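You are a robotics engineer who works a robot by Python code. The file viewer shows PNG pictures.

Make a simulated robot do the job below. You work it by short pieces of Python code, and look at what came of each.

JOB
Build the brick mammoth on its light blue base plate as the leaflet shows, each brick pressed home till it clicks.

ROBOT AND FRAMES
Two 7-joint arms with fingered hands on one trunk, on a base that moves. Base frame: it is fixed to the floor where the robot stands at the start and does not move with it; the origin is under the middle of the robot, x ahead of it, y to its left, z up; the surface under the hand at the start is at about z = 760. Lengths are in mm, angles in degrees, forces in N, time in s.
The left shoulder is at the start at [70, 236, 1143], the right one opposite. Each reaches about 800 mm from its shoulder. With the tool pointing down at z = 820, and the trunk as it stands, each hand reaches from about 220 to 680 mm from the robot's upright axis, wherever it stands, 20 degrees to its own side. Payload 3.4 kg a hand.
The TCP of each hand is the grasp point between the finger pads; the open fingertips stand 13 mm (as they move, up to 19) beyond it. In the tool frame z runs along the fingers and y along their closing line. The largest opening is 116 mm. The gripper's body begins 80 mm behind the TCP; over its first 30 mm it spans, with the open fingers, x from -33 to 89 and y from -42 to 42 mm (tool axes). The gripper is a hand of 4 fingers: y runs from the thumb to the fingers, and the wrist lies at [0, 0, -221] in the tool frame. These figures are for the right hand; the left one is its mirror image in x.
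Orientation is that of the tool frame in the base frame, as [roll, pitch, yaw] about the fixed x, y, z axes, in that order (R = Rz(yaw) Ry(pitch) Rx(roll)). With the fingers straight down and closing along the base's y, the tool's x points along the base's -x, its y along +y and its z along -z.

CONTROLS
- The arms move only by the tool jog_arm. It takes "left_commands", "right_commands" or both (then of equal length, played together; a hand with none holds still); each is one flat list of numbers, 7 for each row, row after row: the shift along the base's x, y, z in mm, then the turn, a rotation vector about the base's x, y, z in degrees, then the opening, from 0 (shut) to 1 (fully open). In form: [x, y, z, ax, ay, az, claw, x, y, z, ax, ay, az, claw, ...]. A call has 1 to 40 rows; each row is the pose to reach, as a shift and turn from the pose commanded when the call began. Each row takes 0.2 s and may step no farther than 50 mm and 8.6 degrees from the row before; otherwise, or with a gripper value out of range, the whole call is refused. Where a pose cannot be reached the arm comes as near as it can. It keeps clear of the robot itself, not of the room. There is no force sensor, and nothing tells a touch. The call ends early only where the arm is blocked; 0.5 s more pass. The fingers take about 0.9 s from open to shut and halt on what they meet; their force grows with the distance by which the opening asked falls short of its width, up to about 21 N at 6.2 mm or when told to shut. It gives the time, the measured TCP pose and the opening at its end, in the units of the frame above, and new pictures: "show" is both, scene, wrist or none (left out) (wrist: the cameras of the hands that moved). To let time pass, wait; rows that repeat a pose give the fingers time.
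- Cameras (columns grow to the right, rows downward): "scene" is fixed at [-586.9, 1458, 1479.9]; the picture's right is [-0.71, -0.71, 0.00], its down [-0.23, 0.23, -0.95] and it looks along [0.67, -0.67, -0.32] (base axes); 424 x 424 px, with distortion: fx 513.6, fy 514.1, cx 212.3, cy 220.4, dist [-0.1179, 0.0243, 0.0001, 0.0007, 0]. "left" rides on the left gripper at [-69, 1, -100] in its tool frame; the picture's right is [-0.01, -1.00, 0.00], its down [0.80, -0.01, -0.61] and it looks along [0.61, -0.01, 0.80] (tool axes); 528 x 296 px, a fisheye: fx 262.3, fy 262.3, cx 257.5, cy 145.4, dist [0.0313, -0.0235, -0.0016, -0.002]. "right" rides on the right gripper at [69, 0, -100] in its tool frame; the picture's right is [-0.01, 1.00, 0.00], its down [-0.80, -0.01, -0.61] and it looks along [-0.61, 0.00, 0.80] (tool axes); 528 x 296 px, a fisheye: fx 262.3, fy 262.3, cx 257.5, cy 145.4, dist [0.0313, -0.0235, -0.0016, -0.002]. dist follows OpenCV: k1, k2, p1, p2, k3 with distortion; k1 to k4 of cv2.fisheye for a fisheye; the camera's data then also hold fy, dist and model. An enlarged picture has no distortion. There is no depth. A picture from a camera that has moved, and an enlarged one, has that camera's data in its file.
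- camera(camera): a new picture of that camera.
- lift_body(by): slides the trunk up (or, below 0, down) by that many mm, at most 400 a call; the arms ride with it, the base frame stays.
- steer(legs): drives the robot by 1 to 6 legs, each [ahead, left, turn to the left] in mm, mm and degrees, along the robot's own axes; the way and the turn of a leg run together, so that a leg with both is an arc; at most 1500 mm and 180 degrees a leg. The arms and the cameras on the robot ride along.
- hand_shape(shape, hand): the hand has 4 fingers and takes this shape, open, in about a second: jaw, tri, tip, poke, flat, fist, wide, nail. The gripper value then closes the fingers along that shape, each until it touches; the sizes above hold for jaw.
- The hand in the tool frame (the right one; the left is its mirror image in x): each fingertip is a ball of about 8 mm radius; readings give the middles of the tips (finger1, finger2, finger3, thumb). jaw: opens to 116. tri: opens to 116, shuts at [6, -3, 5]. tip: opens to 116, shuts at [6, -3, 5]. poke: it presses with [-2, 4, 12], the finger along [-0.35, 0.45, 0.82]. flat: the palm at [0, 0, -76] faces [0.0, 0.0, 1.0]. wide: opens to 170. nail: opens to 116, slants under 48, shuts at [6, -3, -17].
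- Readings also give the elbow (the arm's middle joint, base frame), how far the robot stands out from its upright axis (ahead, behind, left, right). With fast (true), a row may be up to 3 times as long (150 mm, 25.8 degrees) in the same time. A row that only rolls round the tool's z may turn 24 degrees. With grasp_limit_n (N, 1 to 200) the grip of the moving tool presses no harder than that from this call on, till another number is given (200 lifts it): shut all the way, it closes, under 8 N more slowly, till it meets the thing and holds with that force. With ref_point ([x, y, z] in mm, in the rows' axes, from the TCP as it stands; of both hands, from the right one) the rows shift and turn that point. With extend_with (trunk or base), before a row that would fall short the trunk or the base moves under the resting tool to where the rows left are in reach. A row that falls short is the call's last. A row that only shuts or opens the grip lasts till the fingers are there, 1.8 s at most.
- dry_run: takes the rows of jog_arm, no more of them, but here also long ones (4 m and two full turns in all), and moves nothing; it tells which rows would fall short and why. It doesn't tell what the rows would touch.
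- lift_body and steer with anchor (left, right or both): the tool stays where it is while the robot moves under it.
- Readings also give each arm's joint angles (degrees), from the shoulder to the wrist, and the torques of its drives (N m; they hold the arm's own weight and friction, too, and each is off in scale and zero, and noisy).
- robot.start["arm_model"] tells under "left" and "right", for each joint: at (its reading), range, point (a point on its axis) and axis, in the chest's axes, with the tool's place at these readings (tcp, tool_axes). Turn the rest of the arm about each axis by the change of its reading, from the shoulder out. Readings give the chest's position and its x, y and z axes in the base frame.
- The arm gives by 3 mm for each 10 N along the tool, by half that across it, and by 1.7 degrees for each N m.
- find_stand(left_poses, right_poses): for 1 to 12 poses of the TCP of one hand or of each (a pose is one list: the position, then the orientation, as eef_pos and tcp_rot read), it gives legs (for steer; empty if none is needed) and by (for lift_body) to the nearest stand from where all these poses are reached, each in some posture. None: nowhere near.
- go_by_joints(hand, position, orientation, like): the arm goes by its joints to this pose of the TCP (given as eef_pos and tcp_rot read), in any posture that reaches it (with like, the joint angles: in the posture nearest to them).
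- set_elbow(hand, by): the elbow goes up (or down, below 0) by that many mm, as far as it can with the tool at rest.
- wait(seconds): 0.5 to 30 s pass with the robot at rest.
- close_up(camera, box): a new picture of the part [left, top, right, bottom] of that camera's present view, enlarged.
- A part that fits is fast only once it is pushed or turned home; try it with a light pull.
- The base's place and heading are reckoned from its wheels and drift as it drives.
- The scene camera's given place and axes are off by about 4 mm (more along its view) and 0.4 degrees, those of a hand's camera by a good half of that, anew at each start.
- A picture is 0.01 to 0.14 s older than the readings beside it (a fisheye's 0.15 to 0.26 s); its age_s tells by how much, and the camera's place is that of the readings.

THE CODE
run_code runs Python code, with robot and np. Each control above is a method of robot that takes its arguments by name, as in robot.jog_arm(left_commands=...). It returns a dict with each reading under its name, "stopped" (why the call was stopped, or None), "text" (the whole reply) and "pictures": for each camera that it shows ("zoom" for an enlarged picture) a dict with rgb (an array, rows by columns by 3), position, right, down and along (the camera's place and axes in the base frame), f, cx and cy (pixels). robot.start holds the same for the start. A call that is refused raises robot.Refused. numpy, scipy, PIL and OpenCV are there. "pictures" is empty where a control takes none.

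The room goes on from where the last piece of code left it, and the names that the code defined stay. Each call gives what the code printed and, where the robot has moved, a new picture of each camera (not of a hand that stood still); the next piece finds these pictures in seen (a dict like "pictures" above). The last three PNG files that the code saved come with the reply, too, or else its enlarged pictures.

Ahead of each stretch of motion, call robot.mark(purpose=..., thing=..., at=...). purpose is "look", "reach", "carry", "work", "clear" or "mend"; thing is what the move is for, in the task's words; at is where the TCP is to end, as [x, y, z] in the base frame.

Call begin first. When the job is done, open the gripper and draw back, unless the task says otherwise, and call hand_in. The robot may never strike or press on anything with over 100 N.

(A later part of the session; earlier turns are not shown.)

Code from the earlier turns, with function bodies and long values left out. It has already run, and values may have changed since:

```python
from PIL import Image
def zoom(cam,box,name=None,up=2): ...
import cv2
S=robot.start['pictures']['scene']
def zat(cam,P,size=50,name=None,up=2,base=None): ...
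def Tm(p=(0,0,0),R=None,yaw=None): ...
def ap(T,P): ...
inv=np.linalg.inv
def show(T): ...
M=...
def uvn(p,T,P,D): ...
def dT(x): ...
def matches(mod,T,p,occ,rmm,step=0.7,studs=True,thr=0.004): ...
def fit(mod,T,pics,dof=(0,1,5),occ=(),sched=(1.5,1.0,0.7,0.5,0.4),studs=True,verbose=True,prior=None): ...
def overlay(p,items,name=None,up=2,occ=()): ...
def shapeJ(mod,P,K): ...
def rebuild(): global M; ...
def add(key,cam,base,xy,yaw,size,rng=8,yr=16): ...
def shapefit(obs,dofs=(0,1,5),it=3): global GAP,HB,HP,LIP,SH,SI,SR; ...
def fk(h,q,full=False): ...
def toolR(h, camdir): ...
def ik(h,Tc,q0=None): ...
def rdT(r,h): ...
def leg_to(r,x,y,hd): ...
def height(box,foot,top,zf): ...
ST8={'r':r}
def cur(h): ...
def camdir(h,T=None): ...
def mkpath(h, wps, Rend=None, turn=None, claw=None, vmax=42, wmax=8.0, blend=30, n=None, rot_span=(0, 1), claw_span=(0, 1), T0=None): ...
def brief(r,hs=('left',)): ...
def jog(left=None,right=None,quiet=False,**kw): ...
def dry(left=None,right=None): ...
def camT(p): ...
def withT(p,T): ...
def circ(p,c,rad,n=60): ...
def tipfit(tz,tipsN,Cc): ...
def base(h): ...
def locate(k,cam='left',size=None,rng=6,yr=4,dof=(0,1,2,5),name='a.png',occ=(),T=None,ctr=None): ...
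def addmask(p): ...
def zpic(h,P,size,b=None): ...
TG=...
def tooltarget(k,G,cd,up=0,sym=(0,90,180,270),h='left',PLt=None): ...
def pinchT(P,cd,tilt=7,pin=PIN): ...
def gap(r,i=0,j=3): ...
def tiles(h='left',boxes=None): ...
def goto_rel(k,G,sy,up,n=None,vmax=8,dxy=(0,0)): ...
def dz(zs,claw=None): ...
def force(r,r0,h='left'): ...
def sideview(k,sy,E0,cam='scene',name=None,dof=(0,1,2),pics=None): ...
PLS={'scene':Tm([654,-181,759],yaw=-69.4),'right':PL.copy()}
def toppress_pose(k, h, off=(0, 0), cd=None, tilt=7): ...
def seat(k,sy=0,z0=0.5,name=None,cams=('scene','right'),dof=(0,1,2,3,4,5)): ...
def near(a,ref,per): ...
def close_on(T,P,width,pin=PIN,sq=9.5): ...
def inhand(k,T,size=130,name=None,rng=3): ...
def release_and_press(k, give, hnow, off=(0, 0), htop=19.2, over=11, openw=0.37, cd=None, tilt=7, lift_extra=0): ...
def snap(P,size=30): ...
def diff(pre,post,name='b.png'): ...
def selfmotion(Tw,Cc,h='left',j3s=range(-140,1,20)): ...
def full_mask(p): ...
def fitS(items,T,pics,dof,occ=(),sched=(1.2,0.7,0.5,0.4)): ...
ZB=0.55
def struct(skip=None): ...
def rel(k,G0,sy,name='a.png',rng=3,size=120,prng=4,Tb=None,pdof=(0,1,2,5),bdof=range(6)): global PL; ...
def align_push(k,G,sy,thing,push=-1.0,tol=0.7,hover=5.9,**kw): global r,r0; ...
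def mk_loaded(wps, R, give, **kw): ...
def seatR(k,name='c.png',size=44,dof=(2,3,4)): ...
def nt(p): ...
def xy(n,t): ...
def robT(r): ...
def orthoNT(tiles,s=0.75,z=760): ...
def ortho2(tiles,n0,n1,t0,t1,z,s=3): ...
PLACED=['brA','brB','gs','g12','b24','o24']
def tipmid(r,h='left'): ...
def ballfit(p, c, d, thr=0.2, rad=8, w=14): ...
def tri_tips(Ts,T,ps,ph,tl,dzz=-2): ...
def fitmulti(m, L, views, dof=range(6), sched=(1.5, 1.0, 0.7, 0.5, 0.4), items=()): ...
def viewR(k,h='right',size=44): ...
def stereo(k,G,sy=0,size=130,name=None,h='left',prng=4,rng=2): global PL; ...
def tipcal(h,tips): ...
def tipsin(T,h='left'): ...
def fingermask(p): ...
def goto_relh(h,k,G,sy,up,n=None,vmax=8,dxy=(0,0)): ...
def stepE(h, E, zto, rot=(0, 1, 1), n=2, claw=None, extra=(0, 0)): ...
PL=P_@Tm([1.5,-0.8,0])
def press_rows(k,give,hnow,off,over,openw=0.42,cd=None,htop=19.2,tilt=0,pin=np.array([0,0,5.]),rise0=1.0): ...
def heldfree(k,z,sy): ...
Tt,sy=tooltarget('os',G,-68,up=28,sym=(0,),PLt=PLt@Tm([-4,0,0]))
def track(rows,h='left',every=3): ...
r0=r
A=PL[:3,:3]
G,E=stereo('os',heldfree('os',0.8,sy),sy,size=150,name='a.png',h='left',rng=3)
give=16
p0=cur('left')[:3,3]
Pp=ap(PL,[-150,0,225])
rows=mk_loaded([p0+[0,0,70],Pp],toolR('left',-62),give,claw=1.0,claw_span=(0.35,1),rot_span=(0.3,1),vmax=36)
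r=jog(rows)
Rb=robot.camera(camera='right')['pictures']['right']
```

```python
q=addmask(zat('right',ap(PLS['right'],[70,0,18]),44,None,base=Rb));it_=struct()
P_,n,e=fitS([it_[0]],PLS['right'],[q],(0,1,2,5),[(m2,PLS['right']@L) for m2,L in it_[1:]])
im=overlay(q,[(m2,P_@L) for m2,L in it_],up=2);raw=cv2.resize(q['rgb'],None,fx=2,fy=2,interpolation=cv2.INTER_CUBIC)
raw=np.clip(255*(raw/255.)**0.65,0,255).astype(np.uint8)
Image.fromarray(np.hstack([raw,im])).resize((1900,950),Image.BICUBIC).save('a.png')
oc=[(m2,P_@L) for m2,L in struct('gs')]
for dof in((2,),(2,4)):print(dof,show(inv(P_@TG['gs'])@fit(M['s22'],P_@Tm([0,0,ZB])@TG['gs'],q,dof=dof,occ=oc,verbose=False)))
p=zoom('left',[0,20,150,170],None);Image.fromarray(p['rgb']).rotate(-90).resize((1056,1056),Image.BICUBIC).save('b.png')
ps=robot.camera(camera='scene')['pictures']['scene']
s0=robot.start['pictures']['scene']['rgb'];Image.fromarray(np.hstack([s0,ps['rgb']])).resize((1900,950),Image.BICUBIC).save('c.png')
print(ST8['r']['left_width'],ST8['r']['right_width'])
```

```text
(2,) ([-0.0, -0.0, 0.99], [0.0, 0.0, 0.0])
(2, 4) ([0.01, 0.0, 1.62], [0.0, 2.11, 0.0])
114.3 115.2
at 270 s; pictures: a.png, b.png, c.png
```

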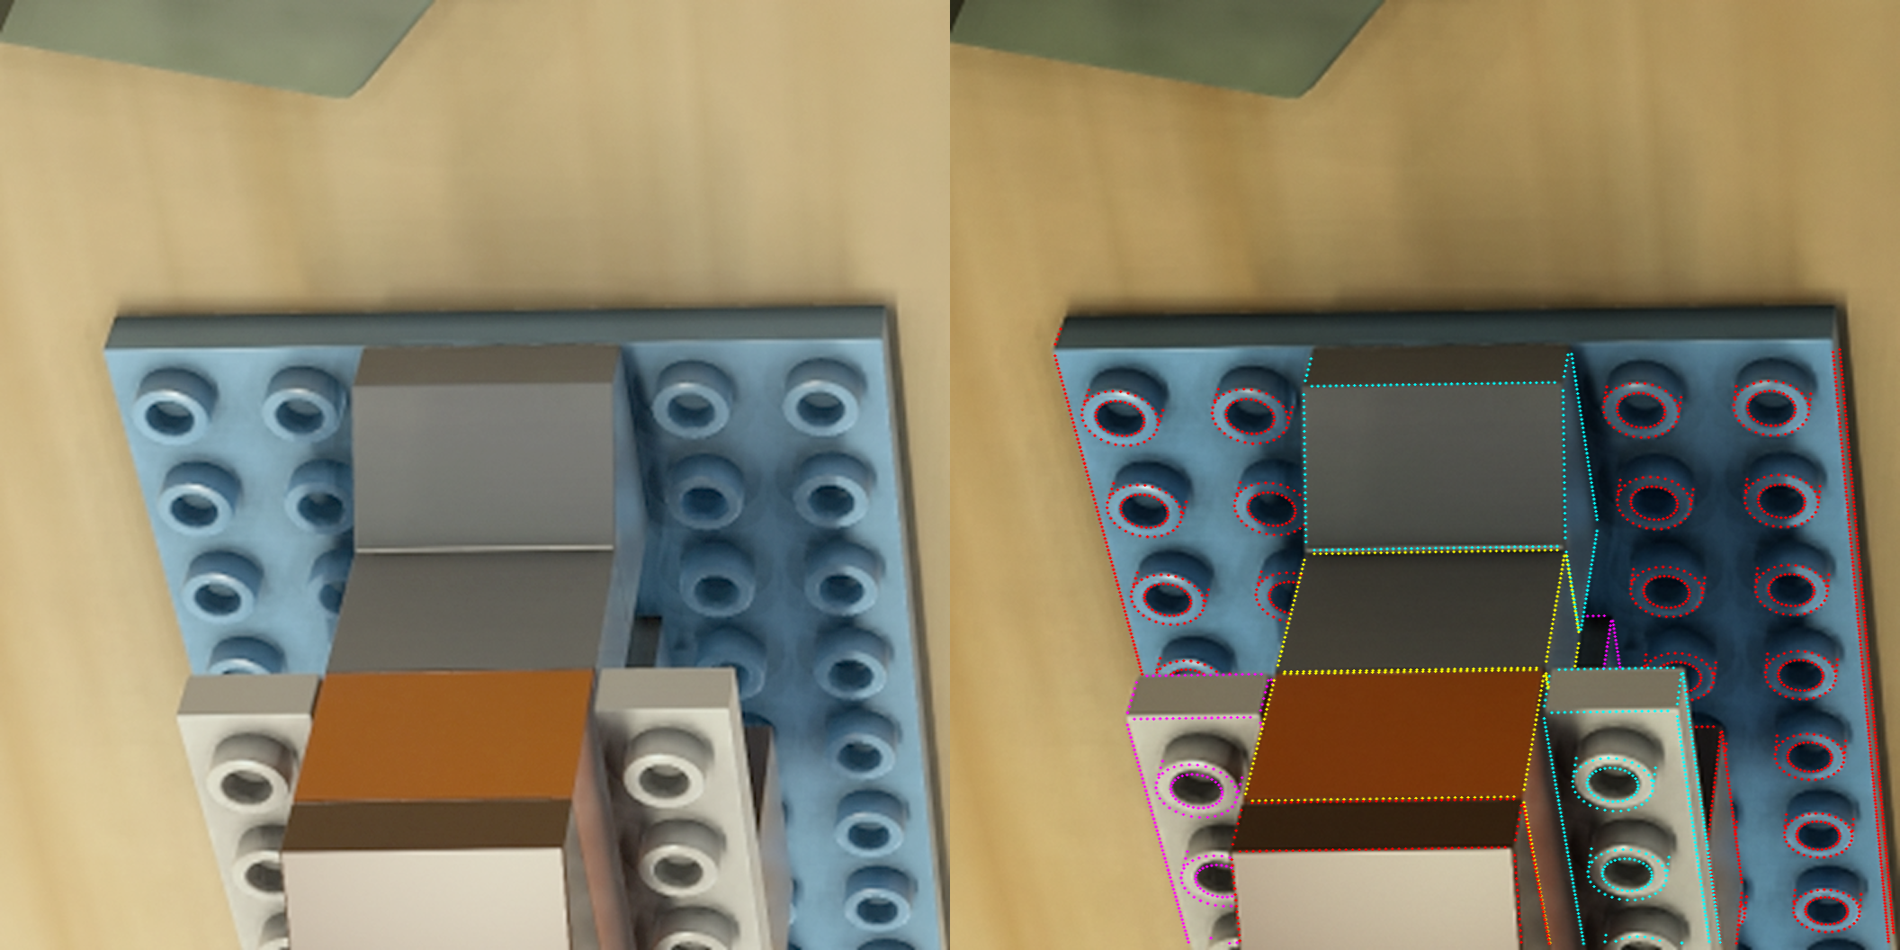

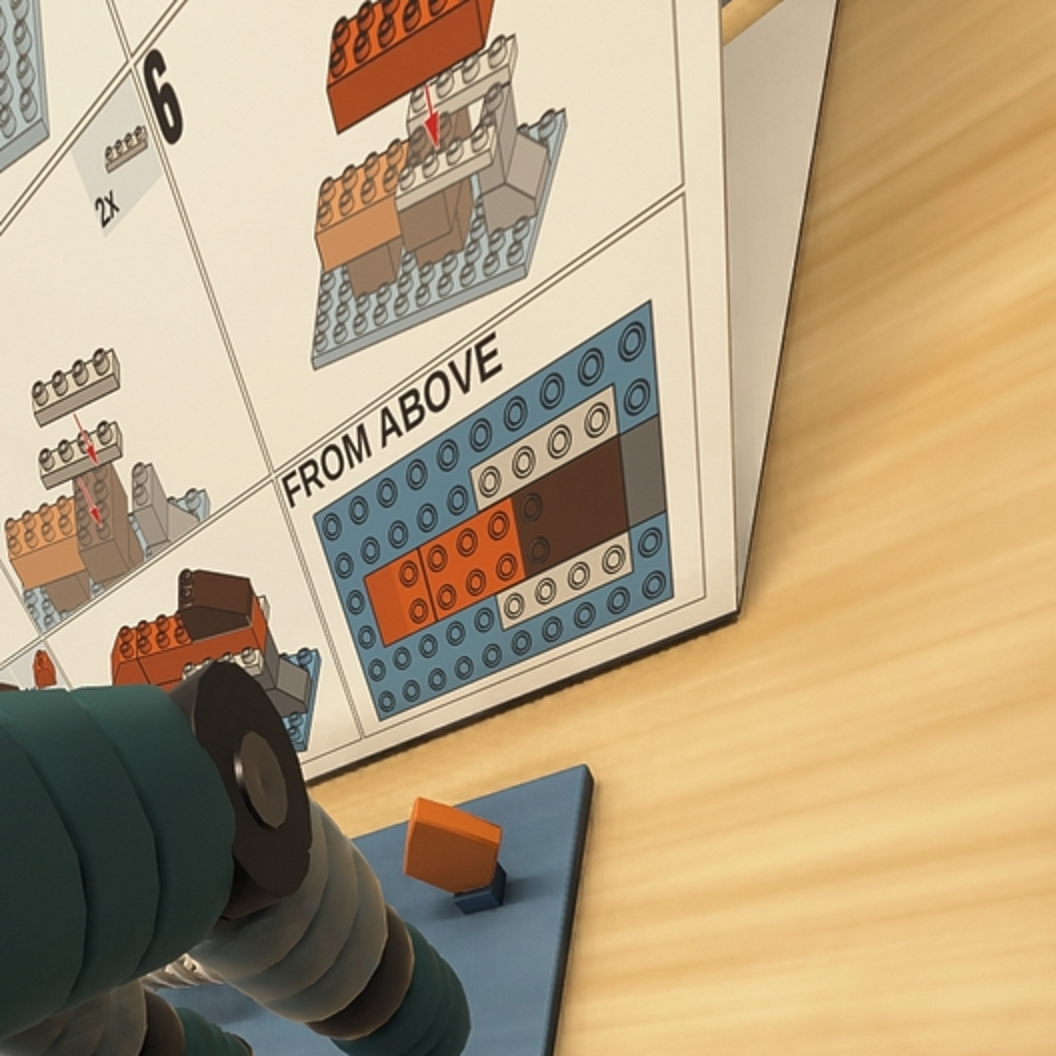

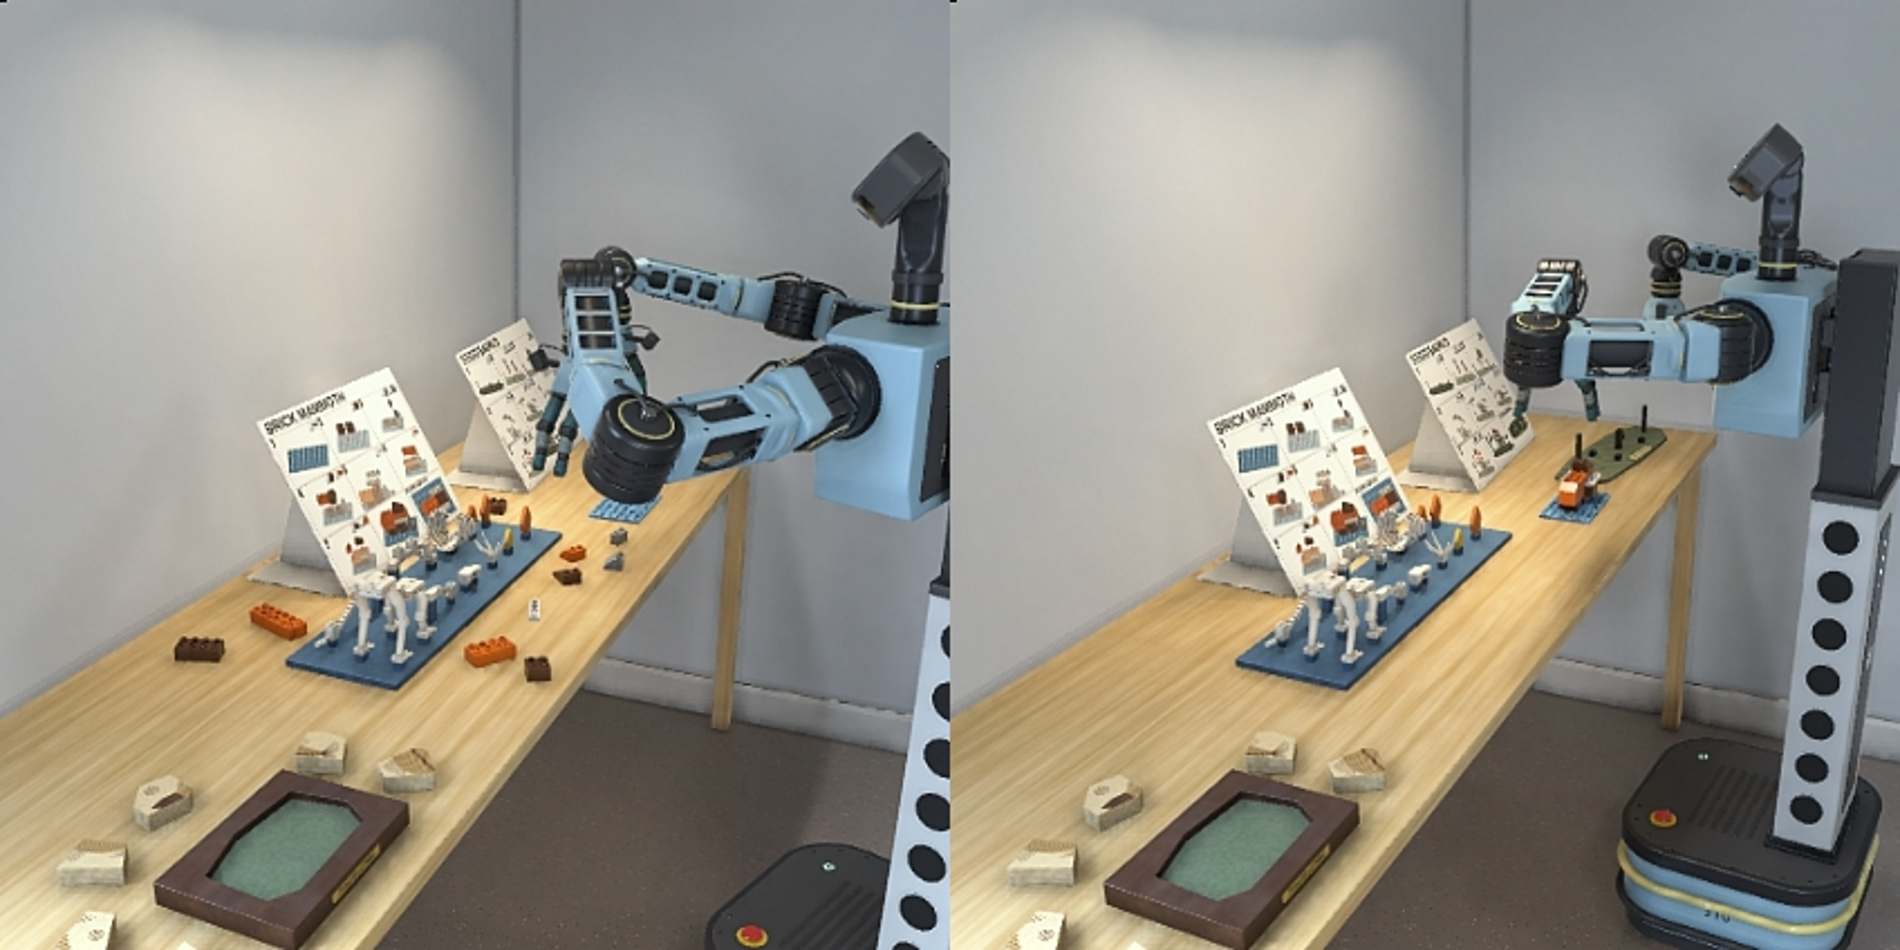

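Request:
hand_in()

```text
Handed in.
```

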